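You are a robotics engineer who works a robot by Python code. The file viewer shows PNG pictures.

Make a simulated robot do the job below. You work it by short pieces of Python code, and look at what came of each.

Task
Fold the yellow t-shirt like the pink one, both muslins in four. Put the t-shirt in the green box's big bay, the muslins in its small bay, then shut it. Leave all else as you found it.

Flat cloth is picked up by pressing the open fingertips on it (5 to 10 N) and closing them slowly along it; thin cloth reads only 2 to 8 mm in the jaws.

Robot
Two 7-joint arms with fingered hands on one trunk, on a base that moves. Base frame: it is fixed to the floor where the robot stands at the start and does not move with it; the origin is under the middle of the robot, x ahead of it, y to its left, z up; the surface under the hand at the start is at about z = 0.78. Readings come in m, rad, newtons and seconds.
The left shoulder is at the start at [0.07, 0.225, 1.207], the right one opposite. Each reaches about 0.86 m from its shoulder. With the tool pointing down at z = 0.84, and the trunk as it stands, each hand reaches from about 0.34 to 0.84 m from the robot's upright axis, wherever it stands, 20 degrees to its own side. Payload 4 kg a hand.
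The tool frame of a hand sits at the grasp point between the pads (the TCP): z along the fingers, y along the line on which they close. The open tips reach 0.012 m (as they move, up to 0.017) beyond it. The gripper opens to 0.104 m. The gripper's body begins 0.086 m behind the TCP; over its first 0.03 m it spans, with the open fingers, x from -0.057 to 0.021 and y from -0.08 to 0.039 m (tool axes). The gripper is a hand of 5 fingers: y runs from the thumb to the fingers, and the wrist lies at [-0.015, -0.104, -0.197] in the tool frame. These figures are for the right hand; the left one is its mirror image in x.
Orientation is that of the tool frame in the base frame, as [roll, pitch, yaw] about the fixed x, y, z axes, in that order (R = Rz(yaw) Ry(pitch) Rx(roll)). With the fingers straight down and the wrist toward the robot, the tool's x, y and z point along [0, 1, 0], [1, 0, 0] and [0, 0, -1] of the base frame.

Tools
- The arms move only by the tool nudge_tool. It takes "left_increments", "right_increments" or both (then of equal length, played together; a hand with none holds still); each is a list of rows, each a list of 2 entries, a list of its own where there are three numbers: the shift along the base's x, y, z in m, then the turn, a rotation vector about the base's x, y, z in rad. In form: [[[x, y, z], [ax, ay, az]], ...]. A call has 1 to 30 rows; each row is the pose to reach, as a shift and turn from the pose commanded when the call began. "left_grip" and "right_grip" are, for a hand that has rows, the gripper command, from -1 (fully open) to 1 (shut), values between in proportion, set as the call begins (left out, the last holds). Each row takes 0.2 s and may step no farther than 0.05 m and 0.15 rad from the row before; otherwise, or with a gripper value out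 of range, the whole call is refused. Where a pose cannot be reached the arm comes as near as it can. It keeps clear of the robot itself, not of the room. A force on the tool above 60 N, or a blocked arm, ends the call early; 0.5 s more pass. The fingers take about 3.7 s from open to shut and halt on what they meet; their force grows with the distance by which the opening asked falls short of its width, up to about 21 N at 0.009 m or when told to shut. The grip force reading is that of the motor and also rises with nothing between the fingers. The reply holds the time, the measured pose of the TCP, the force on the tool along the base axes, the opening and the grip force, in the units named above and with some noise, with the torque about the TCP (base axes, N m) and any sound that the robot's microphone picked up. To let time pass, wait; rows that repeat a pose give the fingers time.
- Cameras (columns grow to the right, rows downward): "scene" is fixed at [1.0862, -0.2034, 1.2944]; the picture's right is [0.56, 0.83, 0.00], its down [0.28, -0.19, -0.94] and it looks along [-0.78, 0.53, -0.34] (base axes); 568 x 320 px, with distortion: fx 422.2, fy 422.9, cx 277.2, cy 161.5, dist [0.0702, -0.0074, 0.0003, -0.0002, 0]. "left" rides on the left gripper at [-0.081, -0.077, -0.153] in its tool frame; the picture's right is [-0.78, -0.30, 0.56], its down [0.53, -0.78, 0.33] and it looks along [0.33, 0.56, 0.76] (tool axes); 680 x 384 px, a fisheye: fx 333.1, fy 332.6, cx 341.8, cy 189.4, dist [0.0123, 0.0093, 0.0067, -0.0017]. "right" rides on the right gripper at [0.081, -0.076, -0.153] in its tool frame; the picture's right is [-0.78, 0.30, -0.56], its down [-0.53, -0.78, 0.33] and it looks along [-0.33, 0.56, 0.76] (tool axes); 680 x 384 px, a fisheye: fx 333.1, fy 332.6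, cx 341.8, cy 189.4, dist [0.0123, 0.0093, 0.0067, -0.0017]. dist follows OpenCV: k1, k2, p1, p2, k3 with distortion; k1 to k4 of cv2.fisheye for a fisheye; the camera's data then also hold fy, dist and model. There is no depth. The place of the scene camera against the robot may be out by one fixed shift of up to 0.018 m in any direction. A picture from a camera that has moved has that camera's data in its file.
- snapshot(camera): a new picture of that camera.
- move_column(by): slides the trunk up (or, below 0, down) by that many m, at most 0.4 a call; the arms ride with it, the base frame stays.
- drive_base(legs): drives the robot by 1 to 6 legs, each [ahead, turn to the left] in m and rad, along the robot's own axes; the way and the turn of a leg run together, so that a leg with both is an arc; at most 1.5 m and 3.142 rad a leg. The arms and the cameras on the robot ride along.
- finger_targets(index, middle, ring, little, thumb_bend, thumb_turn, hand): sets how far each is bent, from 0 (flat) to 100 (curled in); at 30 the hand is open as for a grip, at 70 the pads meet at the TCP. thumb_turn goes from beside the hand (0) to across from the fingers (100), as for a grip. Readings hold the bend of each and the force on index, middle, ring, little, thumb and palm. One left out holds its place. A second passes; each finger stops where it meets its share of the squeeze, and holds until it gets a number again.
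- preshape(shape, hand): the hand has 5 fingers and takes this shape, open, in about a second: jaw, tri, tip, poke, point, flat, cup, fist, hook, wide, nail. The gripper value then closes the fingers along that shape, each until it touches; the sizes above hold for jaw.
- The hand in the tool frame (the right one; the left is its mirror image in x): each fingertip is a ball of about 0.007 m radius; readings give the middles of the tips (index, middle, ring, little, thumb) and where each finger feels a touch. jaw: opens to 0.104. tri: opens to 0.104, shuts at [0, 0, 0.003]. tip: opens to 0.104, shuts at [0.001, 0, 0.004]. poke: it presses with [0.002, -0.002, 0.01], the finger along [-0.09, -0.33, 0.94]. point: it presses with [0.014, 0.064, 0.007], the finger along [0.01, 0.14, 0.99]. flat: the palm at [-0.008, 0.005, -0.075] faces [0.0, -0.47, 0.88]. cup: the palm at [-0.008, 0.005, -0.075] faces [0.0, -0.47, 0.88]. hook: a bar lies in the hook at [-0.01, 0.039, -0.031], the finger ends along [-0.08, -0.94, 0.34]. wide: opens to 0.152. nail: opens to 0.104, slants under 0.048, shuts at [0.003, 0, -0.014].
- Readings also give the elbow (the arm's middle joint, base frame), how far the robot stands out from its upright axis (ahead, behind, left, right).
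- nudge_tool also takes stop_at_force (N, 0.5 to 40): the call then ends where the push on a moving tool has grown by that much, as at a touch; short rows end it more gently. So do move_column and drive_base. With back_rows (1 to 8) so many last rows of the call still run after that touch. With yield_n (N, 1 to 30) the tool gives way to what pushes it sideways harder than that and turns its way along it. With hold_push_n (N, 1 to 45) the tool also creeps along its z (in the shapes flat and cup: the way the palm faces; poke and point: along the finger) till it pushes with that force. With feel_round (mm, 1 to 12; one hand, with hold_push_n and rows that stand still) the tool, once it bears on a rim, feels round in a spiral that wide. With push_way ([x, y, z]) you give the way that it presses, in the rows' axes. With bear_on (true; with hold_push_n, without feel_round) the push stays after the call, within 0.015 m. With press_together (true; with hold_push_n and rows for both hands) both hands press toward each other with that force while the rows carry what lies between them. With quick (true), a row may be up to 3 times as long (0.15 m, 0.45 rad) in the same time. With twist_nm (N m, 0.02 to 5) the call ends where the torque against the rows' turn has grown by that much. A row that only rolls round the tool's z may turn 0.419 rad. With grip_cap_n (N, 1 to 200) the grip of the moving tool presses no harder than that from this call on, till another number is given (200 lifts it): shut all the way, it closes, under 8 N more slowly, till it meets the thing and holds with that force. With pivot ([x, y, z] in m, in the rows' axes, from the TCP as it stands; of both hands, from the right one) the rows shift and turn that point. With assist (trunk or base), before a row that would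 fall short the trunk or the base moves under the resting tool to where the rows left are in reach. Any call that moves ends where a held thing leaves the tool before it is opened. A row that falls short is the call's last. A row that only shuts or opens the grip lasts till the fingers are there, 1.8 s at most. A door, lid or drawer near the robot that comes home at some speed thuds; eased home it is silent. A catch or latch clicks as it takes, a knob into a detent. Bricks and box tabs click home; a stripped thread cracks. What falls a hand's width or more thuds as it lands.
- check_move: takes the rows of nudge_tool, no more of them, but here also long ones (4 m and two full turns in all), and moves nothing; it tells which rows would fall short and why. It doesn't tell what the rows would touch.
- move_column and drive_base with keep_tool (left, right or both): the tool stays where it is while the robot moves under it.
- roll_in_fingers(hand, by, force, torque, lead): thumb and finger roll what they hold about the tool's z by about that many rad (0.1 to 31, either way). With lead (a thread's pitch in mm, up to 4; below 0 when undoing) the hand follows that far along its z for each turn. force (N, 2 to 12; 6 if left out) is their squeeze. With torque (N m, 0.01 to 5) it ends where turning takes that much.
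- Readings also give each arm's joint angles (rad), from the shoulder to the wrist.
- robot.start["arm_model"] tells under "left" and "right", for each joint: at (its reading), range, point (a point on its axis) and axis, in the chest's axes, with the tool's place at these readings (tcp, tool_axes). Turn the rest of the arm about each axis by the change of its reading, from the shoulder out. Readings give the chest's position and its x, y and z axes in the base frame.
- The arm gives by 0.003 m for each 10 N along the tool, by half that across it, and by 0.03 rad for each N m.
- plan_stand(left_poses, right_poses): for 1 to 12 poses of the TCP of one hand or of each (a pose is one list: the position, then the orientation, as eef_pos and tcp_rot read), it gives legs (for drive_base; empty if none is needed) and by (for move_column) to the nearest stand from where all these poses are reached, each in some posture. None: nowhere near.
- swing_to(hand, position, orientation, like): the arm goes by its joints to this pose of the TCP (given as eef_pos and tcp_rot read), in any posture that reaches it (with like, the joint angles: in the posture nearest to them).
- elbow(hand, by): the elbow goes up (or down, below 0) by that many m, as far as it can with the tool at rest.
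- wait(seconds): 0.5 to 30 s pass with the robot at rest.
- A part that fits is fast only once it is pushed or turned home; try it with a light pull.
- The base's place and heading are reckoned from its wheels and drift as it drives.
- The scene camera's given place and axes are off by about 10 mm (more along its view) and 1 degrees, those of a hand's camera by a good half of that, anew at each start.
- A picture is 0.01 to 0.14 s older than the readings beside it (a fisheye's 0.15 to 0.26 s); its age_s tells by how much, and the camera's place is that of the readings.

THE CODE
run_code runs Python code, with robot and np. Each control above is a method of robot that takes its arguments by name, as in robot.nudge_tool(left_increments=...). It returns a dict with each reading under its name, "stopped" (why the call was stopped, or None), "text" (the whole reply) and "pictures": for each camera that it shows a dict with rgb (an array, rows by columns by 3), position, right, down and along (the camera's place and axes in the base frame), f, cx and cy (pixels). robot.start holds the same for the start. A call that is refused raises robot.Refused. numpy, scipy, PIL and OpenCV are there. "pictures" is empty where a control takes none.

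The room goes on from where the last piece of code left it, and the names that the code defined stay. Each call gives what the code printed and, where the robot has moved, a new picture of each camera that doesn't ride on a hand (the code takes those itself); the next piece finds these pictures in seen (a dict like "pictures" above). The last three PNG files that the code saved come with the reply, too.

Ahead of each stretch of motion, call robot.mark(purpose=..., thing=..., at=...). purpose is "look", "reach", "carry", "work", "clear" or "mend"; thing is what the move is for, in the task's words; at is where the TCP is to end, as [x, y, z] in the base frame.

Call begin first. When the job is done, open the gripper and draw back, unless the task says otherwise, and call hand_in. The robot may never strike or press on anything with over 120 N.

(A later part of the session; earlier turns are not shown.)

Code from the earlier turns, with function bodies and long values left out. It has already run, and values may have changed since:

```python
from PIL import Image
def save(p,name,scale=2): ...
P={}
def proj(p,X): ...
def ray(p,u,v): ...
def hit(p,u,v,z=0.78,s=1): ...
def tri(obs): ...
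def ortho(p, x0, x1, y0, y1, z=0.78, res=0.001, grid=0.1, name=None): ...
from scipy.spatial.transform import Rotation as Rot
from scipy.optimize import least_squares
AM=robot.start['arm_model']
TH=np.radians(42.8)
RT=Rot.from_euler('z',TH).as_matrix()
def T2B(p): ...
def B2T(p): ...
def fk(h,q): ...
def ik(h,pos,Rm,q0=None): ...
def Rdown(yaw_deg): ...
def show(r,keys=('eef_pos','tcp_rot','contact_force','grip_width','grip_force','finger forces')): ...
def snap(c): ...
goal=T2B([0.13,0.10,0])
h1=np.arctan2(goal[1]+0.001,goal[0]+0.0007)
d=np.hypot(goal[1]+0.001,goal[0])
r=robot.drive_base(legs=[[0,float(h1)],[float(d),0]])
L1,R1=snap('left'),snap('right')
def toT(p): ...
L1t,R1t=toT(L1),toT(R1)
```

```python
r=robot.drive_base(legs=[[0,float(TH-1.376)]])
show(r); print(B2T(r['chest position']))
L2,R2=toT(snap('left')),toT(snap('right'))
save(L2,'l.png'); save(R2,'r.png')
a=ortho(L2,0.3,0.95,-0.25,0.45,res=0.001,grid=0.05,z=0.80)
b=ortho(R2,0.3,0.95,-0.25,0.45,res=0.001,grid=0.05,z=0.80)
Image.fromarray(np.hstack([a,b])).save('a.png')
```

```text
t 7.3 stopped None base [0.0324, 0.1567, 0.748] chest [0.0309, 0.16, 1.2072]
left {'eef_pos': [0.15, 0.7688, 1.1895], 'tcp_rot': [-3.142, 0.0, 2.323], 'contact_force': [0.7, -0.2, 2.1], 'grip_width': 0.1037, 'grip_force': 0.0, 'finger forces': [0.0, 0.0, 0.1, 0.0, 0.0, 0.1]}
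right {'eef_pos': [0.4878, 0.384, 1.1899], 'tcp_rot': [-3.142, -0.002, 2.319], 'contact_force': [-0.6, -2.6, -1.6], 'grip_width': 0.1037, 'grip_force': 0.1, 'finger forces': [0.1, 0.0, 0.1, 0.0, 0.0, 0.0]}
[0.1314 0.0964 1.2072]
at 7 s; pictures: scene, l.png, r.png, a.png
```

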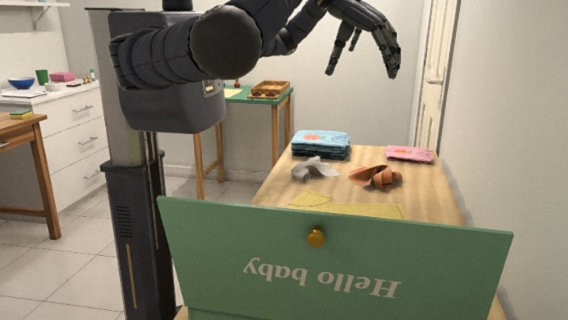

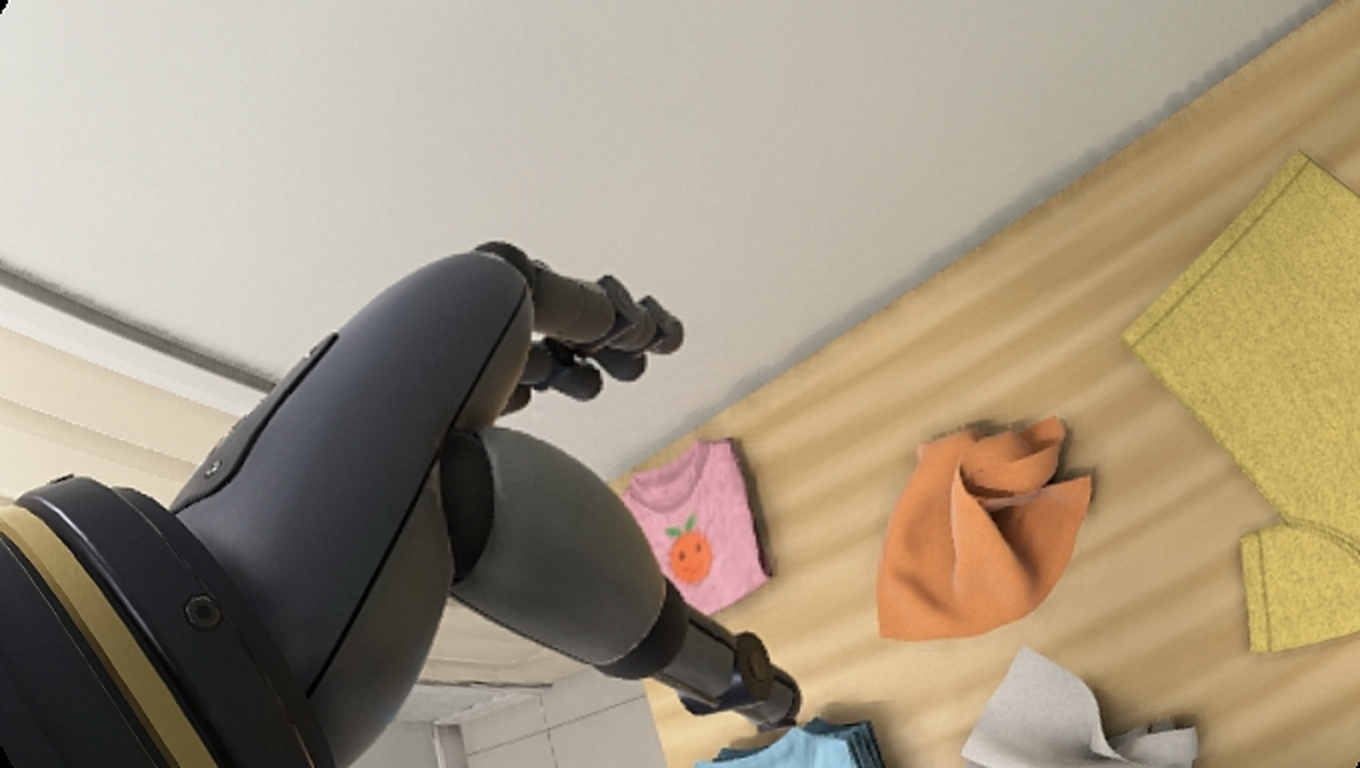

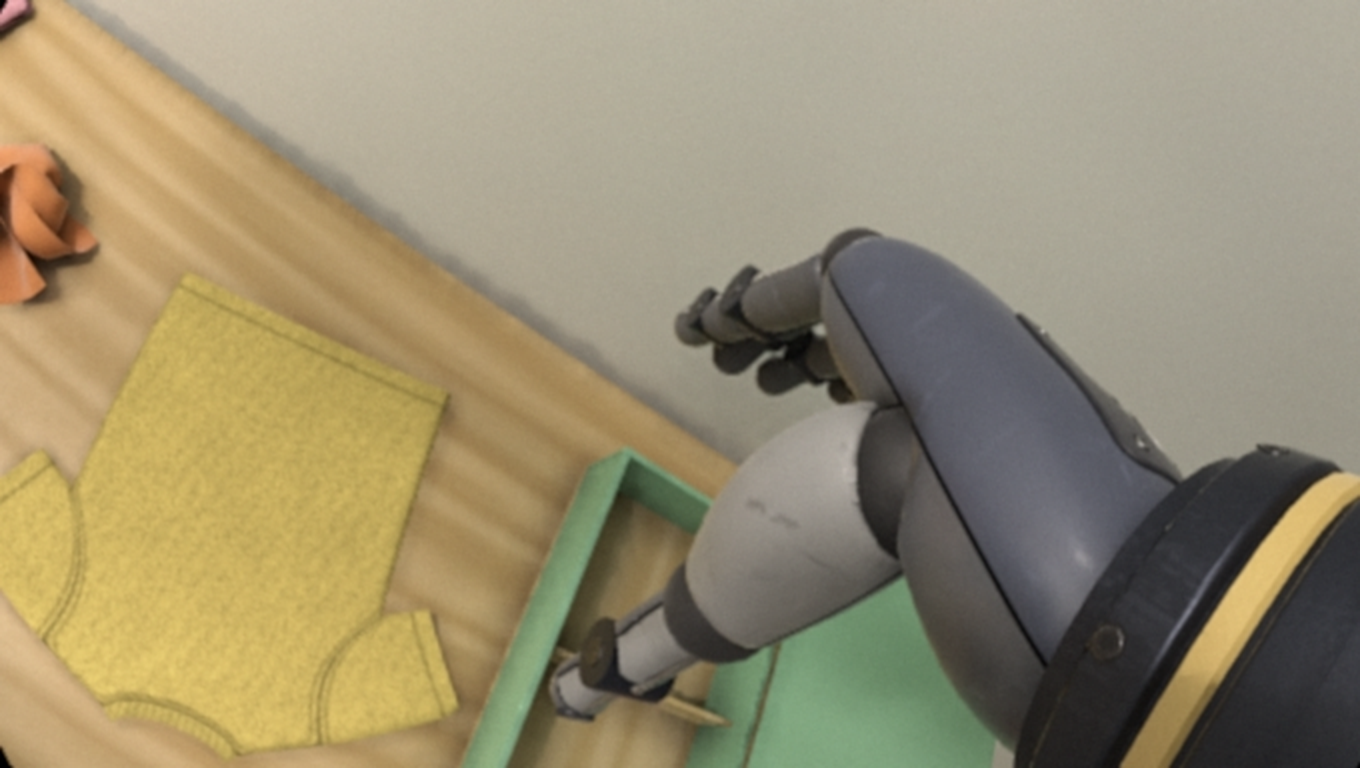

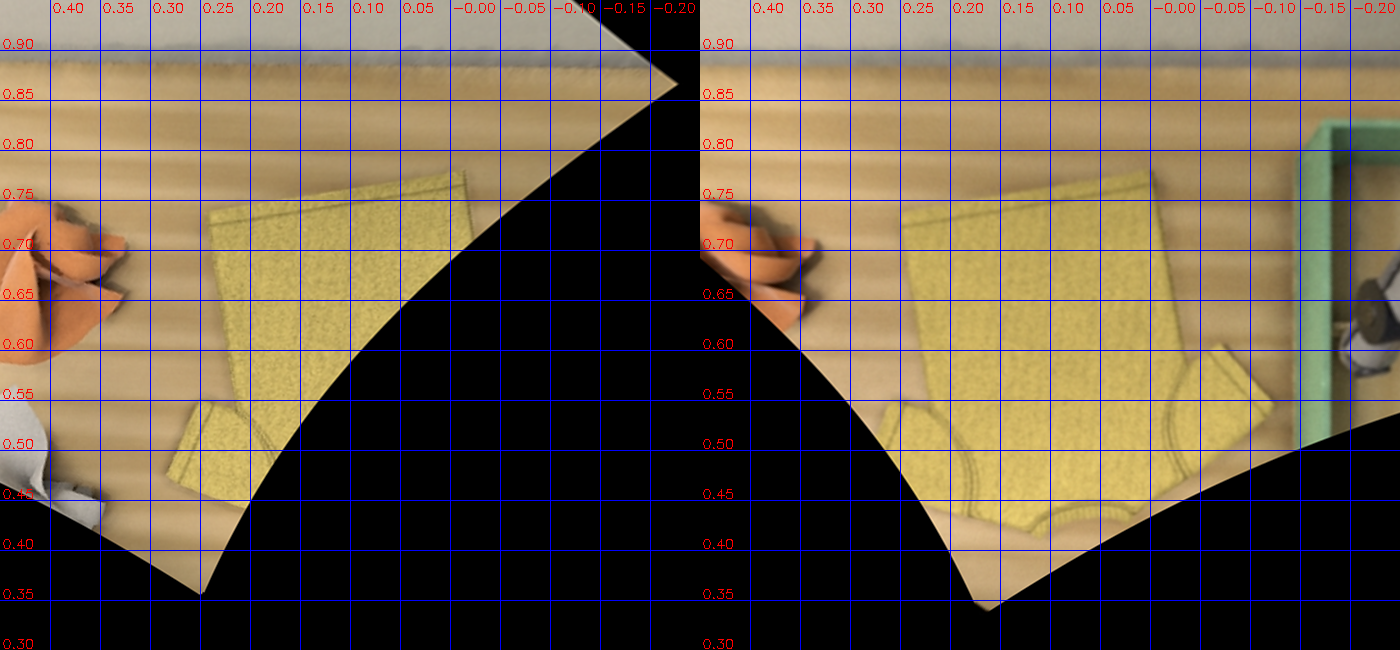

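```python
L0,R0=toT(P['left']),toT(P['right'])
views={'L0':(L0,'left',0),'R0':(R0,'right',0),'L1':(L1t,'left',1),'R1':(R1t,'right',1),'L2':(L2,'left',2),'R2':(R2,'right',2)}
obs={
'hemL':({'L2':(1123,336),'R2':(188,274),'R1':(537,541)},1),
'hemR':({'L2':(1302,150),'R2':(449,396),'L0':(765,581),'R1':(700,752)},1),
'slLfar':({'L2':(1240,537),'R2':(41,450),'R1':(337,632)},1),
'slLnear':({'L2':(1251,652),'R1':(231,634)},1),
'slRfar':({'R2':(428,610),'L0':(972,578)},1),
'slRnear':({'R2':(458,708),'L0':(1068,537)},1),
'pitR':({'R2':(382,616),'L0':(979,624)},1),
'pitL':({'R2':(73,488),'L2':(1284,523),'R1':(349,680)},1),
'shR':({'R2':(322,744),'L0':(1117,677)},1),
'boxFF':({'R2':(628,449),'L0':(780,404)},0),
'boxNH':({'L0':(1339,263),'R0':(283,420)},0),
'boxFH':({'L0':(858,195),'R0':(254,4)},0),
'boxNF':({'L0':(1297,558),'R0':(-3,468)},0),
'divH':({'L0':(1048,236),'R0':(243,161),'R2':(731,723)},0),
'print':({'L1':(1002,126),'R1':(381,121),'L2':(690,558)},0),
'pinkNR':({'L1':(1073,165),'R1':(353,184),'L2':(769,574)},0),
'pinkFR':({'L1':(1078,53),'R1':(486,172),'L2':(731,438)},0),
'pinkNL':({'L1':(938,170),'R1':(321,82)},0),
'pinkFL':({'L1':(943,66),'R1':(450,72)},0),
'tcorner':({'L1':(917,57),'R1':(459,54)},1),
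'wc':({'L1':(1274,315),'R1':(257,409),'L2':(1025,647)},0),
'oc':({'L1':(1155,250),'R1':(282,279),'L2':(881,638)},0),
'oc2':({'R1':(408,487),'L2':(1091,476),'R2':(46,286)},0),
'oc3':({'R1':(464,470),'L2':(1059,417),'R2':(99,245)},0),
'blue':({'L1':(990,443),'R1':(38,177)},0),
}
names=list(obs)
X0=np.array([tri([(views[k][0],*uv,2) for k,uv in obs[n][0].items()])[0] for n in names])
def adj(p,c):
    q=dict(p); M=np.stack([p['right'],p['down'],p['along']],1)
    M2=M@Rot.from_rotvec(c[:3]).as_matrix(); q['position']=p['position']+M@c[3:6]
    q['right'],q['down'],q['along']=M2.T; return q
def shiftv(p,b):
    q=dict(p); Rz=Rot.from_euler('z',b[2]).as_matrix()
    q['position']=Rz@p['position']+[b[0],b[1],0]
    for k in ['right','down','along']: q[k]=Rz@p[k]
    return q
def tipsW(r,h):
    Rm=Rot.from_euler('xyz',r[h+'_tcp_rot']).as_matrix(); return (np.array(r[h+'_fingertips'])@Rm.T+r[h+'_eef_pos'])@RT
tl,tr=tipsW(robot.start,'left'),tipsW(robot.start,'right')
print(proj(L0,tl)*2+.5,proj(R0,tr)*2+.5)
def resid(x):
    cam={'left':x[:6],'right':x[6:12]}; bs=[x[12:15],x[15:18],np.zeros(3)]; zt=x[18]; X=x[19:].reshape(-1,3)
    V={k:shiftv(adj(p,cam[h]),bs[i]) for k,(p,h,i) in views.items()}
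    out=[]
    for n,Xi in zip(names,X):
        for k,uv in obs[n][0].items(): out+=list((proj(V[k],Xi)[0]*2+.5-uv)/2.0)
        if obs[n][1]: out.append((Xi[2]-zt)/0.001)
    for h in cam: out+=list(cam[h][:3]/0.008)+list(cam[h][3:]/0.004)
    for b in bs[:2]: out+=[b[0]/0.006,b[1]/0.006,b[2]/0.008]
    return np.array(out)
s=least_squares(resid,np.r_[np.zeros(18),0.8,X0.ravel()],loss='soft_l1')
x=s.x; print(x[:19]); print(np.sqrt(np.mean(resid(x)**2)))
cov=np.linalg.inv(s.jac.T@s.jac); print('sd',np.sqrt(np.diag(cov))[:19])
PT=dict(zip(names,x[19:].reshape(-1,3)))
for n in names: print(n,PT[n])
CAL={'left':x[:6].copy(),'right':x[6:12].copy()}
print(proj(adj(L0,CAL['left']),tl)*2+.5,proj(adj(R0,CAL['right']),tr)*2+.5)
```

```text
[[645.7917 340.8092]
 [609.937  366.8729]
 [565.8909 386.6258]
 [498.6415 402.4905]
 [751.4173 702.2962]] [[723.1147 337.199 ]
 [757.7323 364.1806]
 [802.2641 386.6007]
 [870.7048 395.3267]
 [618.8358 695.1145]]
[-0.008  -0.0023 -0.001  -0.0004  0.0003 -0.     -0.0021  0.0024 -0.002   0.0019  0.0021  0.0007 -0.001   0.0032  0.0032  0.0081  0.0021 -0.0001  0.7998]
0.4017986162718897
sd [0.0062 0.0065 0.0047 0.0035 0.0032 0.0031 0.0053 0.0063 0.0051 0.0038 0.0036 0.0031 0.0036 0.0054 0.0059 0.0033 0.0035 0.0042 0.0085]
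hemL [0.7352 0.2438 0.7998]
hemR [ 0.7762 -0.0085  0.8003]
slLfar [0.5484 0.2531 0.7999]
slLnear [0.4722 0.2862 0.7998]
slRfar [ 0.6053 -0.0748  0.7998]
slRnear [ 0.543  -0.1292  0.7998]
pitR [ 0.5848 -0.0432  0.7998]
pitL [0.5388 0.2163 0.7995]
shR [ 0.4702 -0.042   0.7998]
boxFF [ 0.7935 -0.1557  0.8646]
boxNH [ 0.3828 -0.36    0.8738]
boxFH [ 0.7863 -0.3572  0.8741]
boxNF [ 0.3826 -0.1524  0.8708]
divH [ 0.6149 -0.3505  0.8517]
print [0.7592 0.6772 0.8144]
pinkNR [0.7098 0.6095 0.8099]
pinkFR [0.8456 0.5924 0.8179]
pinkNL [0.7134 0.7433 0.8111]
pinkFL [0.868  0.7456 0.8015]
tcorner [0.8916 0.7769 0.7997]
wc [0.5614 0.4371 0.801 ]
oc [0.6186 0.5384 0.8044]
oc2 [0.6497 0.331  0.8135]
oc3 [0.7074 0.327  0.7982]
blue [0.4326 0.667  0.8526]
[[648.7    334.6717]
 [612.7725 360.7387]
 [568.6721 380.496 ]
 [501.4228 396.351 ]
 [754.1875 696.0998]] [[715.9753 329.3126]
 [750.8473 356.6419]
 [795.6111 379.3209]
 [864.2444 388.0516]
 [608.7482 687.19  ]]
at 7 s; pictures: none, as the robot has not moved
```

```python
from scipy.spatial.transform import Slerp
from scipy.interpolate import PchipInterpolator
ST={'r':r}
def upd(r): ST['r']=r; return r
def pose(h,r=None):
    r=r or ST['r']
    return B2T(r[h+'_eef_pos']), RT.T@Rot.from_euler('xyz',r[h+'_tcp_rot']).as_matrix()
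def cam(c): return adj(toT(snap(c)),CAL[c])
def dense(h,wps,start=None,ease=True):
    p0,R0=start or pose(h)
    ps=[p0]+[np.asarray(w[0],float) for w in wps]; Rs=[R0]
    for w in wps: Rs.append(Rs[-1] if w[1] is None else w[1])
    return np.array(ps),Rot.from_matrix(np.array(Rs))
def plan(wl=None,wr=None,step=0.04,rstep=0.13,start=None,smooth=True,nmin=1):
    # waypoint lists (same length if both); returns absolute poses per row
    D={h:dense(h,w,(start or {}).get(h)) for h,w in (('left',wl),('right',wr)) if w}
    n=len(next(iter(D.values()))[0])
    seg=np.zeros(n-1)
    for ps,Rs in D.values():
        seg=np.maximum(seg,np.maximum(np.linalg.norm(np.diff(ps,axis=0),axis=1)/step,(Rs[1:]*Rs[:-1].inv()).magnitude()/rstep))
    seg=np.maximum(seg,1e-3); tk=np.r_[0,np.cumsum(seg)]
    N=max(nmin,int(np.ceil(tk[-1])))
    while True:
        ts=np.linspace(0,tk[-1],N+1); out={}; ok=True
        for h,(ps,Rs) in D.items():
            pp=PchipInterpolator(tk,ps)(ts) if smooth and n>2 else np.stack([np.interp(ts,tk,ps[:,i]) for i in range(3)],1)
            RR=Slerp(tk,Rs)(np.clip(ts,0,tk[-1])); out[h]=(pp,RR)
            if np.linalg.norm(np.diff(pp,axis=0),axis=1).max()>0.049 or (RR[1:]*RR[:-1].inv()).magnitude().max()>0.147: ok=False
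        if ok: return out
        N+=1
def rows(pl,i0=0,i1=None):
    kw={}
    for h,(pp,RR) in pl.items():
        j=len(pp)-1 if i1 is None else min(i1,len(pp)-1)
        kw[h+'_increments']=[[T2B(pp[i]-pp[i0]).tolist(),T2B((RR[i]*RR[i0].inv()).as_rotvec()).tolist()] for i in range(i0+1,j+1)]
    return kw
def brief(r=None):
    r=r or ST['r']; print('t',r['t'],'stopped',r['stopped'],'chest z',r['chest position'][2])
    for h in ['left','right']:
        p,Rm=pose(h,r)
        print(' ',h,'p',p,'y',Rm[:,1].round(2),'z',Rm[:,2].round(2),'F',B2T(r[h+'_contact_force']).round(1),'w',r[h+'_grip_width'],'gf',r[h+'_grip_force'],'ff',r[h+'_finger forces'],'elb',B2T(r[h+'_elbow']).round(2))
    ex=[l for l in r['text'].split('\n') if not l.startswith(('left_','right_','t:','trunk travel','robot x','stands out','chest '))]
    if ex: print('  ',ex)
def go(wl=None,wr=None,gl=None,gr=None,step=0.04,rstep=0.13,smooth=True,nmin=1,quiet=False,**kw):
    pl=plan(wl,wr,step,rstep,smooth=smooth,nmin=nmin); N=len(next(iter(pl.values()))[0])-1
    if gl is not None: kw['left_grip']=gl
    if gr is not None: kw['right_grip']=gr
    for i0 in range(0,N,30):
        r=upd(robot.nudge_tool(**rows(pl,i0,i0+30),**kw))
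        if r['stopped']: break
    if not quiet or r['stopped']: brief(r)
    return r
def chk(wl=None,wr=None):
    kw={}
    for h,w in (('left',wl),('right',wr)):
        if w:
            ps,Rs=dense(h,w)
            kw[h+'_increments']=[[T2B(ps[i]-ps[0]).tolist(),T2B((Rs[i]*Rs[0].inv()).as_rotvec()).tolist()] for i in range(1,len(ps))]
    c=robot.check_move(**kw); print(c['text']); return c
def mark(pu,th,p): robot.mark(purpose=pu,thing=th,at=T2B(p).tolist())
def G(op): return float(1-2*op/0.104)
SA=np.radians(9.15); sa=np.array([np.cos(SA),np.sin(SA),0]); sw=np.array([-np.sin(SA),np.cos(SA),0]); SO=np.array([0.426,0.0643,0])
def SP(s,w,z): return SO+s*sa+w*sw+[0,0,z]
def tilt(Rm,d,deg):
    # lean the hand's back end toward horizontal direction d
    ax=np.cross([0,0,1.],d); return Rot.from_rotvec(ax/np.linalg.norm(ax)*np.radians(deg)).as_matrix()@Rm
RLs,RRs=Rdown(9.15-90),Rdown(9.15+90)
wl=[(SP(.09,.08,1.0),Rdown(-50)),(SP(.105,-.16,.87),RLs),(SP(.105,-.16,.80),RLs),(SP(.105,-.07,.87),tilt(RLs,sw,15)),(SP(.105,.01,.82),tilt(RLs,sw,40))]
wr=[(SP(.27,-.15,1.03),Rdown(55)),(SP(.305,-.11,.87),RRs),(SP(.305,-.11,.80),RRs),(SP(.305,-.07,.83),tilt(RRs,sw,15)),(SP(.305,-.03,.82),tilt(RRs,sw,40))]
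c=chk(wl,wr); print({k:v for k,v in c.items() if k!='text'})
```

```text
every row is in reach
left fingertips at the last pose, as now bent (base frame): [[0.359, 0.391, 0.855], [0.371, 0.404, 0.855], [0.38, 0.418, 0.859], [0.378, 0.439, 0.872], [0.292, 0.452, 0.781]]
right fingertips at the last pose, as now bent (base frame): [[0.444, 0.579, 0.78], [0.454, 0.593, 0.779], [0.463, 0.607, 0.782], [0.463, 0.626, 0.798], [0.518, 0.529, 0.856]]
{'stopped': None, 'every row is in reach': '', 'left fingertips at the last pose, as now bent (base frame)': [[0.359, 0.391, 0.855], [0.371, 0.404, 0.855], [0.38, 0.418, 0.859], [0.378, 0.439, 0.872], [0.292, 0.452, 0.781]], 'right fingertips at the last pose, as now bent (base frame)': [[0.444, 0.579, 0.78], [0.454, 0.593, 0.779], [0.463, 0.607, 0.782], [0.463, 0.626, 0.798], [0.518, 0.529, 0.856]], 'pictures': {}}
at 7 s; pictures: scene
```

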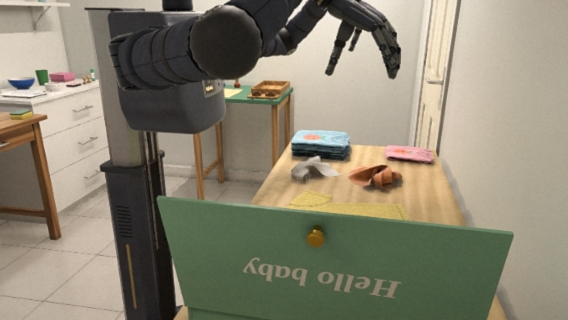

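```python
robot.mark(purpose='reach',thing='yellow t-shirt, right sleeve and hem corner',at=T2B(SP(.105,-.16,.80)).tolist())
wl=[(SP(.11,.10,1.04),Rdown(-45)),(SP(.105,-.15,.885),RLs)]
wr=[(SP(.265,-.135,1.04),Rdown(55)),(SP(.305,-.105,.885),RRs)]
r=go(wl,wr,gl=G(0.036),gr=G(0.030),step=0.045,rstep=0.12)
print(r['left_fingertips'],r['right_fingertips'],r['left_joint angles'],r['right_joint angles'])
def look(x0=0.35,x1=0.85,y0=-0.2,y1=0.35,z=None,res=0.0008,cams=('left','right'),grid=0.05):
    z=ZT if z is None else z
    out={}
    for c in cams:
        out[c]=cam(c); save(out[c],c[0]+'.png')
    Image.fromarray(np.hstack([ortho(out[c],x0,x1,y0,y1,z=z,res=res,grid=grid) for c in cams])).save('o.png')
    V.update(out); return out
V={}; ZT=0.795
v3=look()
```

```text
t 11.1 stopped None chest z 1.2064
  left p [ 0.5539 -0.0682  0.8851] y [ 0.16 -0.99  0.  ] z [-0. -0. -1.] F [-0.5 -1.7  0.9] w 0.0352 gf 0.0 ff [0.0, 0.1, 0.0, 0.0, 0.1, 0.0] elb [0.49 0.34 1.04]
  right p [0.7439 0.0087 0.8842] y [-0.16  0.99 -0.  ] z [ 0. -0. -1.] F [-0.4 -1.7  0.3] w 0.0294 gf 0.0 ff [0.0, 0.0, 0.0, 0.0, 0.1, 0.1] elb [ 0.5  -0.23  1.1 ]
   ["left joints allow a turn about the tool's z of: [1.571, -1.745]", "right joints allow a turn about the tool's z of: [1.92, -0.524]"]
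[[-0.0064, 0.0253, 0.0041], [0.0108, 0.0255, 0.0037], [0.0276, 0.0247, -0.0007], [0.043, 0.0281, -0.0121], [0.0005, -0.0265, 0.0029]] [[0.0054, 0.0224, 0.0047], [-0.0113, 0.0217, 0.0039], [-0.0266, 0.0229, -0.0005], [-0.043, 0.0237, -0.0123], [-0.0002, -0.023, 0.0028]] [1.033, 0.11, -1.347, 1.63, 1.044, -1.087, -0.003] [1.194, 0.372, -1.197, 0.953, 1.77, -1.335, -1.288]
at 11 s; pictures: scene, l.png, r.png, o.png
```

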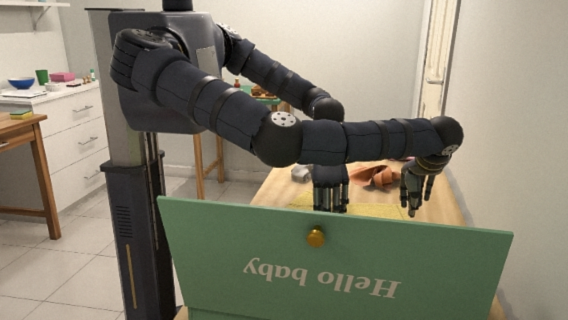

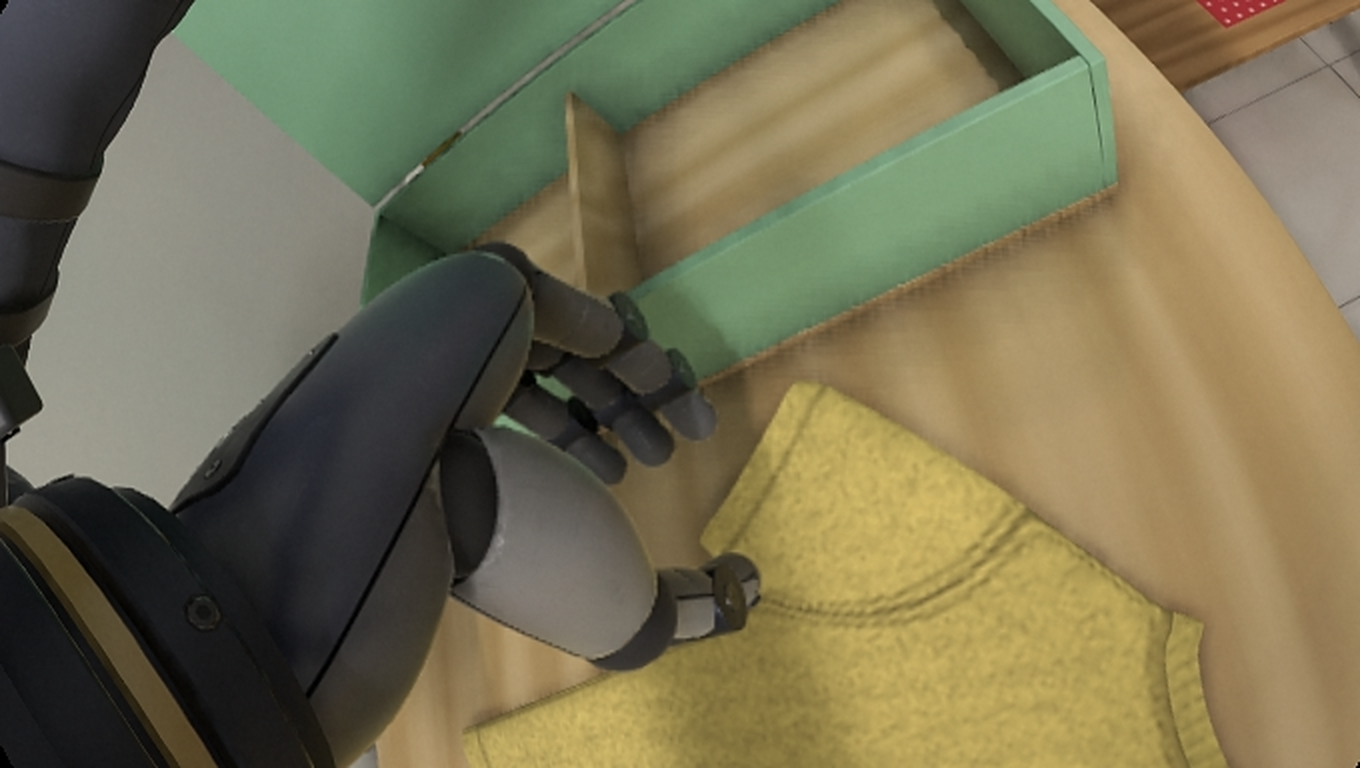

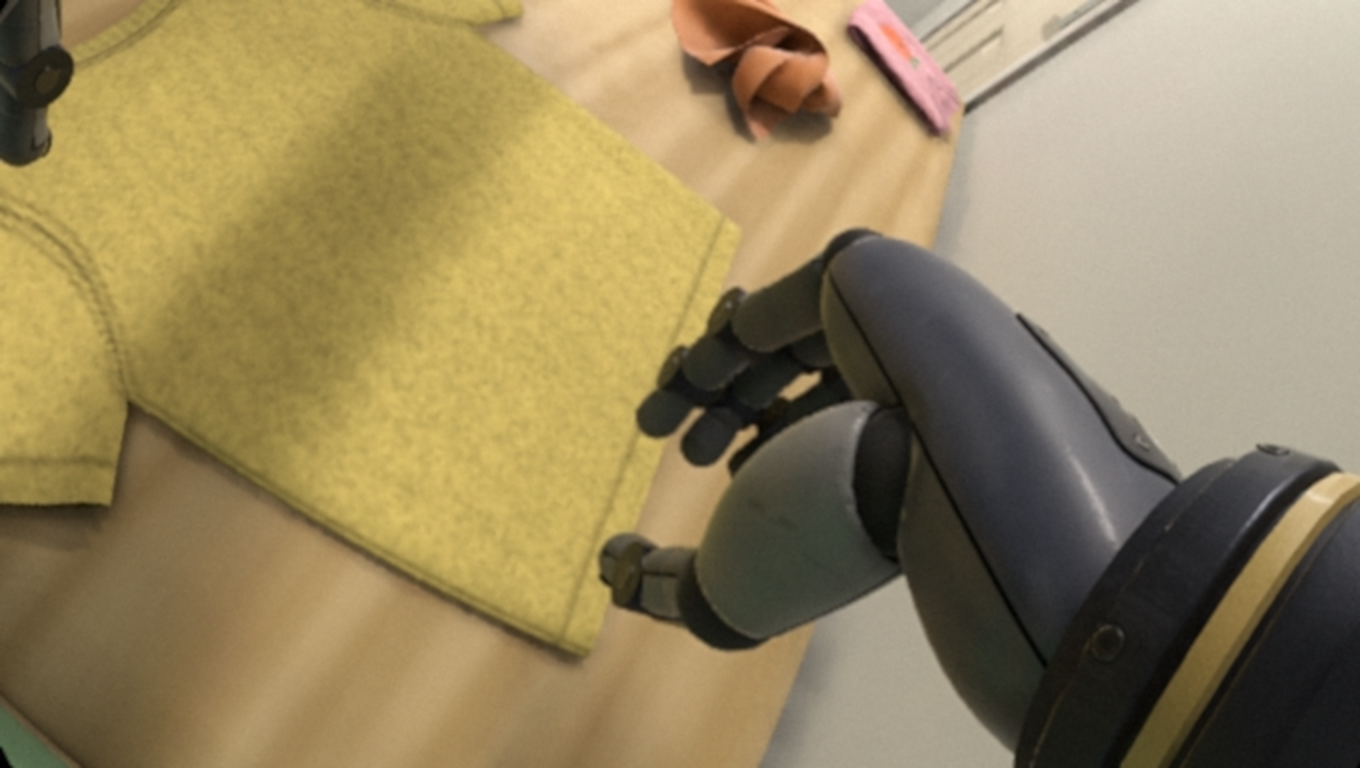

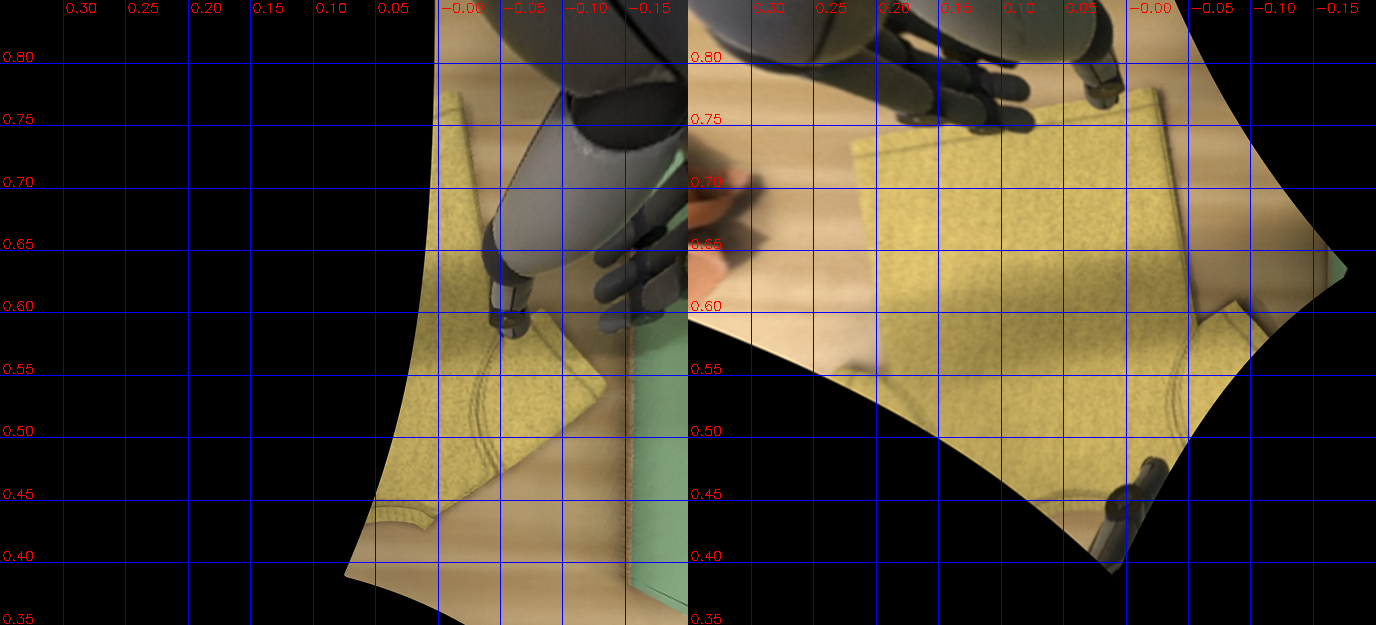

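```python
def unadj(p,c):
    M2=np.stack([p['right'],p['down'],p['along']],1); M=M2@Rot.from_rotvec(c[:3]).as_matrix().T
    q=dict(p); q['position']=p['position']-M@c[3:6]; q['right'],q['down'],q['along']=M.T; return q
views['L3']=(unadj(v3['left'],CAL['left']),'left',2); views['R3']=(unadj(v3['right'],CAL['right']),'right',2)
obs['hemR'][0].update({'L3':(464,732),'R3':(588,655)})
obs['hemL'][0].update({'R3':(741,228)})
obs['slRfar'][0].update({'L3':(700,542),'R3':(109,504)})
obs['slRnear'][0].update({'L3':(795,383)})
obs['pitR'][0].update({'R3':(129,399)})
obs['shR'][0].update({'L3':(1030,509)})
obs['slLfar'][0].update({'R3':(522,14)})
obs['pitL'][0].update({'R3':(472,26)})
obs['boxNF'][0].update({'L3':(1105,56)})
obs['boxFH'][0].update({'L3':(375,210)})
obs['divH'][0].update({'L3':(570,95)})
obs['neckR']=({'L3':(1204,623),'R2':(236,757)},1)
obs['boxNFb']=({'L3':(1116,184),'L0':(1272,570)},1)
def bundle():
    global names,CAL,PT,x
    names=list(obs)
    X0=np.array([tri([(views[k][0],*uv,2) for k,uv in obs[n][0].items()])[0] for n in names])
    s=least_squares(resid,np.r_[np.zeros(18),0.79,X0.ravel()],loss='soft_l1')
    x=s.x; print(x[:19]); print(np.sqrt(np.mean(resid(x)**2)),np.abs(resid(x)).max())
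    cov=np.linalg.inv(s.jac.T@s.jac); print('sd',np.sqrt(np.diag(cov))[:19])
    PT=dict(zip(names,x[19:].reshape(-1,3)))
    for n in names: print(n,PT[n],'s,w',((PT[n]-SO)@sa).round(4),((PT[n]-SO)@sw).round(4))
    CAL={'left':x[:6].copy(),'right':x[6:12].copy()}
bundle()
```

```text
[-0.0017 -0.0095 -0.008  -0.002   0.0028  0.0008  0.0043  0.0116 -0.0016  0.006   0.0046  0.0006 -0.0017 -0.0015 -0.0053  0.0045  0.0024  0.0037  0.7847]
0.61599100840059 4.467431492639406
sd [0.0048 0.004  0.0029 0.0026 0.002  0.0027 0.0038 0.0059 0.0031 0.0033 0.0021 0.0028 0.0017 0.0024 0.0036 0.0019 0.0026 0.0038 0.0035]
hemL [0.7462 0.2432 0.7847] s,w 0.3445 0.1257
hemR [ 0.7905 -0.0172  0.7852] s,w 0.3469 -0.1385
slLfar [0.5537 0.2518 0.7844] s,w 0.1559 0.1648
slLnear [0.4751 0.2858 0.7847] s,w 0.0837 0.2109
slRfar [ 0.6122 -0.0857  0.7852] s,w 0.16 -0.1777
slRnear [ 0.5493 -0.1412  0.7849] s,w 0.0891 -0.2225
pitR [ 0.591  -0.0534  0.7848] s,w 0.1442 -0.1424
pitL [0.5442 0.2137 0.7836] s,w 0.1404 0.1287
shR [ 0.4736 -0.0518  0.7848] s,w 0.0285 -0.1222
boxFF [ 0.8078 -0.17    0.85  ] s,w 0.3397 -0.292
boxNH [ 0.3816 -0.3771  0.8613] s,w -0.114 -0.4287
boxFH [ 0.7968 -0.377   0.8646] s,w 0.2959 -0.4947
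boxNF [ 0.3816 -0.1634  0.8588] s,w -0.0801 -0.2177
divH [ 0.621  -0.3699  0.8385] s,w 0.1235 -0.4597
print [0.7692 0.6903 0.8014] s,w 0.4384 0.5635
pinkNR [0.7187 0.6202 0.7957] s,w 0.3773 0.5023
pinkFR [0.8588 0.6036 0.8054] s,w 0.5131 0.4636
pinkNL [0.7217 0.7588 0.798 ] s,w 0.4024 0.6386
pinkFL [0.8824 0.7627 0.7887] s,w 0.5616 0.617
tcorner [0.9086 0.7968 0.7847] s,w 0.593 0.6464
wc [0.5662 0.4416 0.7859] s,w 0.1984 0.3502
oc [0.6247 0.5462 0.7901] s,w 0.2728 0.4441
oc2 [0.6575 0.3327 0.7991] s,w 0.2712 0.2282
oc3 [0.7173 0.3287 0.7835] s,w 0.3296 0.2147
blue [0.4316 0.6771 0.8395] s,w 0.1029 0.6041
neckR [0.4281 0.0092 0.7847] s,w -0.0067 -0.0547
boxNFb [ 0.3826 -0.162   0.7848] s,w -0.0788 -0.2165
at 11 s; pictures: none, as the robot has not moved
```

```python
ZT=0.783
SO=SO-0.006*sw-0.006*sa
r=go([(SP(.112,-.163,.812),RLs)],[(SP(.322,-.107,.812),RRs)],step=0.03)
r=go([(SP(.112,-.163,.785),RLs)],[(SP(.322,-.107,.785),RRs)],step=0.004,stop_at_force=5)
v=look()
```

```text
t 12.3 stopped None chest z 1.2068
  left p [ 0.5577 -0.0854  0.812 ] y [ 0.16 -0.99  0.  ] z [ 0.  0. -1.] F [-0.5 -0.4  1.8] w 0.0352 gf 0.0 ff [0.0, 0.1, 0.0, 0.0, 0.1, 0.0] elb [0.47 0.32 1.02]
  right p [0.7562 0.0026 0.8126] y [-0.16  0.99 -0.  ] z [ 0. -0. -1.] F [-0.7 -1.5  0.1] w 0.0294 gf 0.0 ff [0.0, 0.0, 0.0, 0.0, 0.0, 0.0] elb [ 0.5  -0.19  1.07]
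   ["left joints allow a turn about the tool's z of: [1.222, -1.396]", "right joints allow a turn about the tool's z of: [1.92, -0.175]"]
t 14.3 stopped stopped in row 7 (left hand): the force on the tool changed by as much as was asked; the commanded pose now lies on the row's line, as far along as the tool got chest z 1.2066
  left p [ 0.5584 -0.0859  0.7932] y [ 0.17 -0.99  0.  ] z [ 0.01 -0.   -1.  ] F [ 1.2 -0.9  2.2] w 0.0355 gf 0.1 ff [0.0, 0.0, 0.0, 0.0, 0.0, 0.0] elb [0.46 0.32 1.01]
  right p [0.7556 0.0034 0.7938] y [-0.16  0.99  0.  ] z [ 0.  0. -1.] F [-1.4 -1.6  0.4] w 0.0301 gf 0.0 ff [0.0, 0.1, 0.0, 0.1, 0.0, 0.1] elb [ 0.5  -0.18  1.07]
   ["left joints allow a turn about the tool's z of: [1.047, -1.222]", "right joints allow a turn about the tool's z of: [1.745, 0.0]", "stopped in row 7 (left hand): the force on the tool changed by as much as was asked; the commanded pose now lies on the row's line, as far along as the tool got"]
at 14 s; pictures: scene, l.png, r.png, o.png
```

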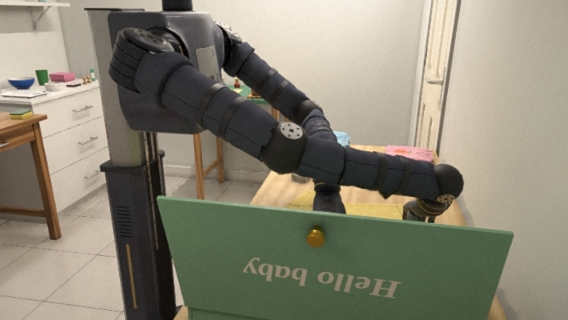

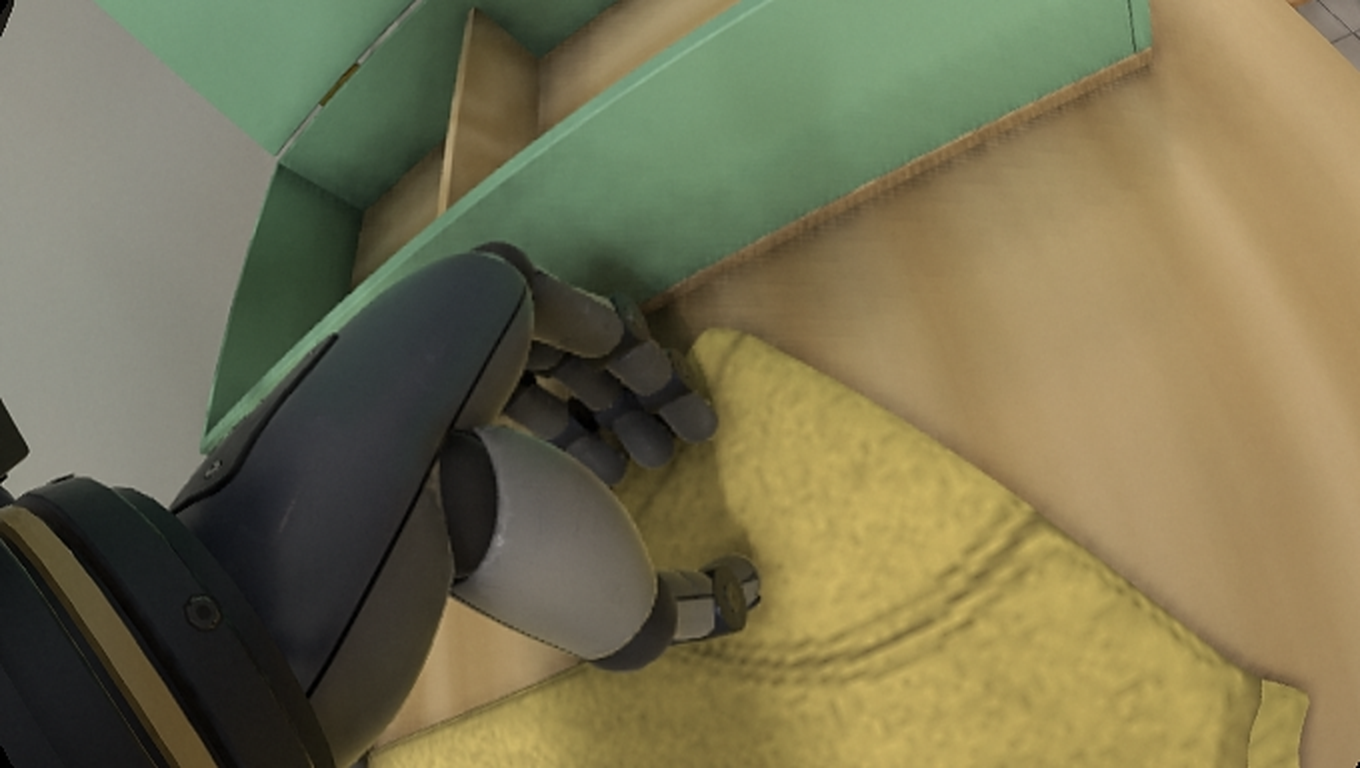

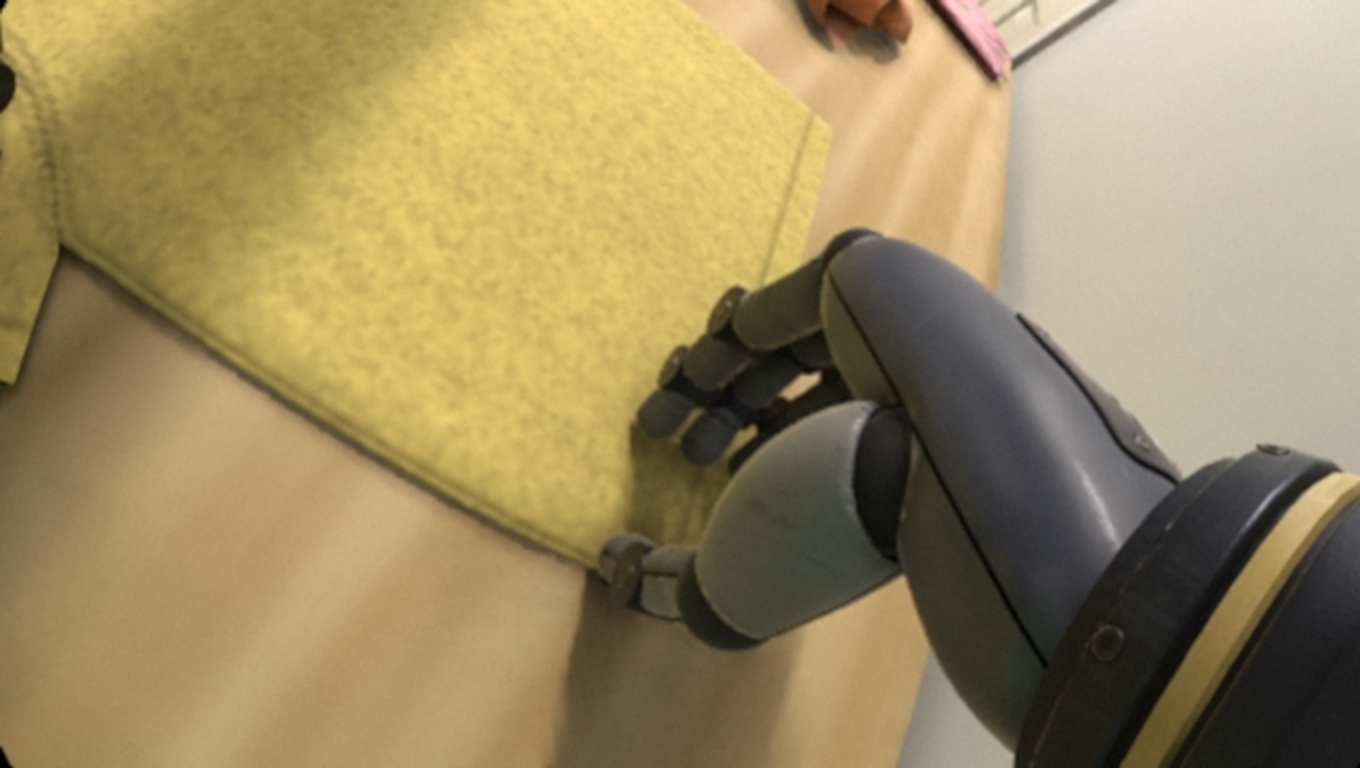

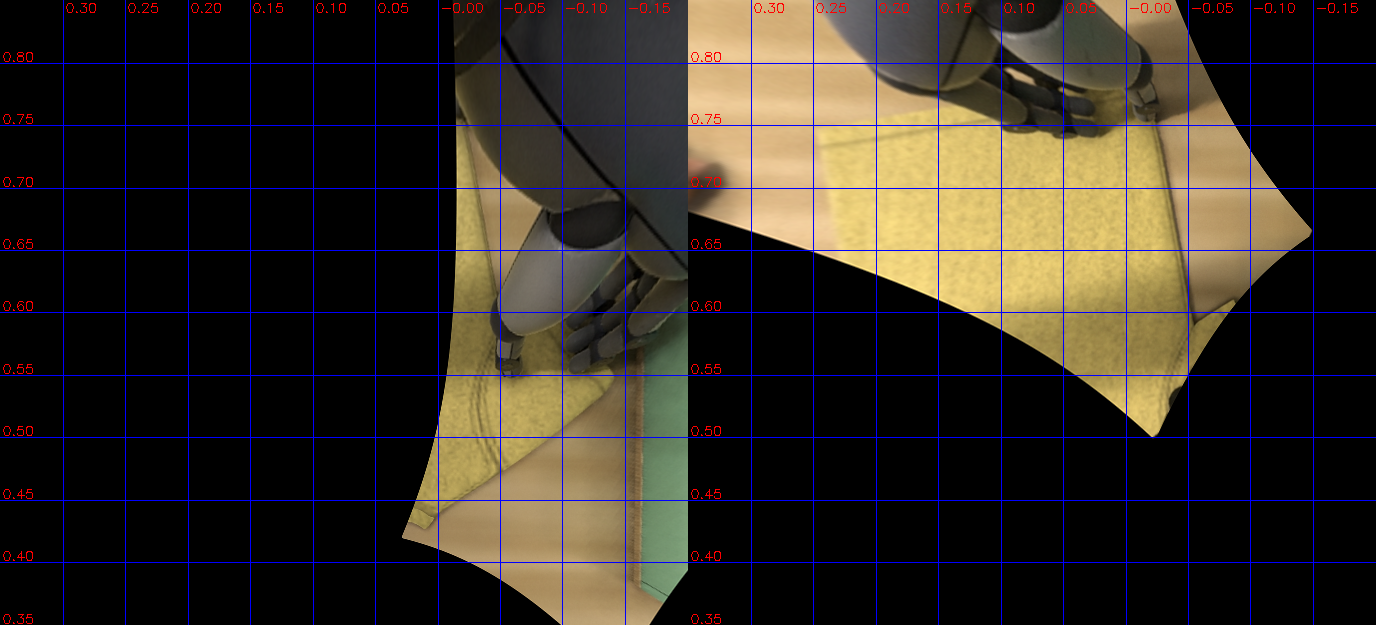

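```python
Z3=[[0,0,0],[0,0,0]]
def pinch(dl=None,dr=None,F=7,n=6,extra=2,**kw):
    # dl, dr: table-frame shift of the hand while the fingers close
    k={h+'_increments':[Z3]*3 for h,d in (('left',dl),('right',dr)) if d is not None}
    r=upd(robot.nudge_tool(**k,hold_push_n=F)); brief(r)
    k={}
    for h,d in (('left',dl),('right',dr)):
        if d is not None:
            k[h+'_increments']=[[T2B(np.asarray(d,float)*min(1,(i+1)/n)).tolist(),[0,0,0]] for i in range(n+extra)]; k[h+'_grip']=1
    r=upd(robot.nudge_tool(**k,hold_push_n=F,**kw)); brief(r); return r
mark('work','yellow t-shirt, fold the right side in',SP(.112,.02,.82))
r=pinch(sw*0.015,sw*0.012)
v=look()
```

```text
t 15.3 stopped None chest z 1.2069
  left p [ 0.5577 -0.086   0.7926] y [ 0.17 -0.99  0.  ] z [ 0.01 -0.   -1.  ] F [ 1.  -0.7  6.7] w 0.0362 gf 0.1 ff [0.0, 0.1, 0.0, 0.0, 0.0, 0.0] elb [0.46 0.32 1.01]
  right p [0.7558 0.0038 0.7928] y [-0.16  0.99  0.01] z [ 0.    0.01 -1.  ] F [-2.1 -1.4  6.3] w 0.0301 gf 0.2 ff [0.1, 0.0, 0.0, 0.1, 0.1, 0.0] elb [ 0.5  -0.18  1.07]
   ["left joints allow a turn about the tool's z of: [1.047, -1.222]", "right joints allow a turn about the tool's z of: [1.745, 0.0]"]
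t 17.6 stopped None chest z 1.2067
  left p [ 0.5541 -0.0718  0.7932] y [ 0.17 -0.99  0.  ] z [ 0. -0. -1.] F [ 0.7 -2.9  7.7] w 0.0 gf 21.1 ff [0.1, 0.0, 0.0, 0.1, 0.1, 0.0] elb [0.46 0.33 1.01]
  right p [0.754  0.0155 0.7938] y [-0.16  0.99  0.  ] z [ 0.01  0.   -1.  ] F [-0.9 -1.3  6.4] w 0.0 gf 20.5 ff [0.0, 0.0, 0.1, 0.0, 0.1, 0.0] elb [ 0.5  -0.17  1.07]
   ["left joints allow a turn about the tool's z of: [1.222, -1.396]", "right joints allow a turn about the tool's z of: [1.92, 0.0]"]
at 18 s; pictures: scene, l.png, r.png, o.png
```

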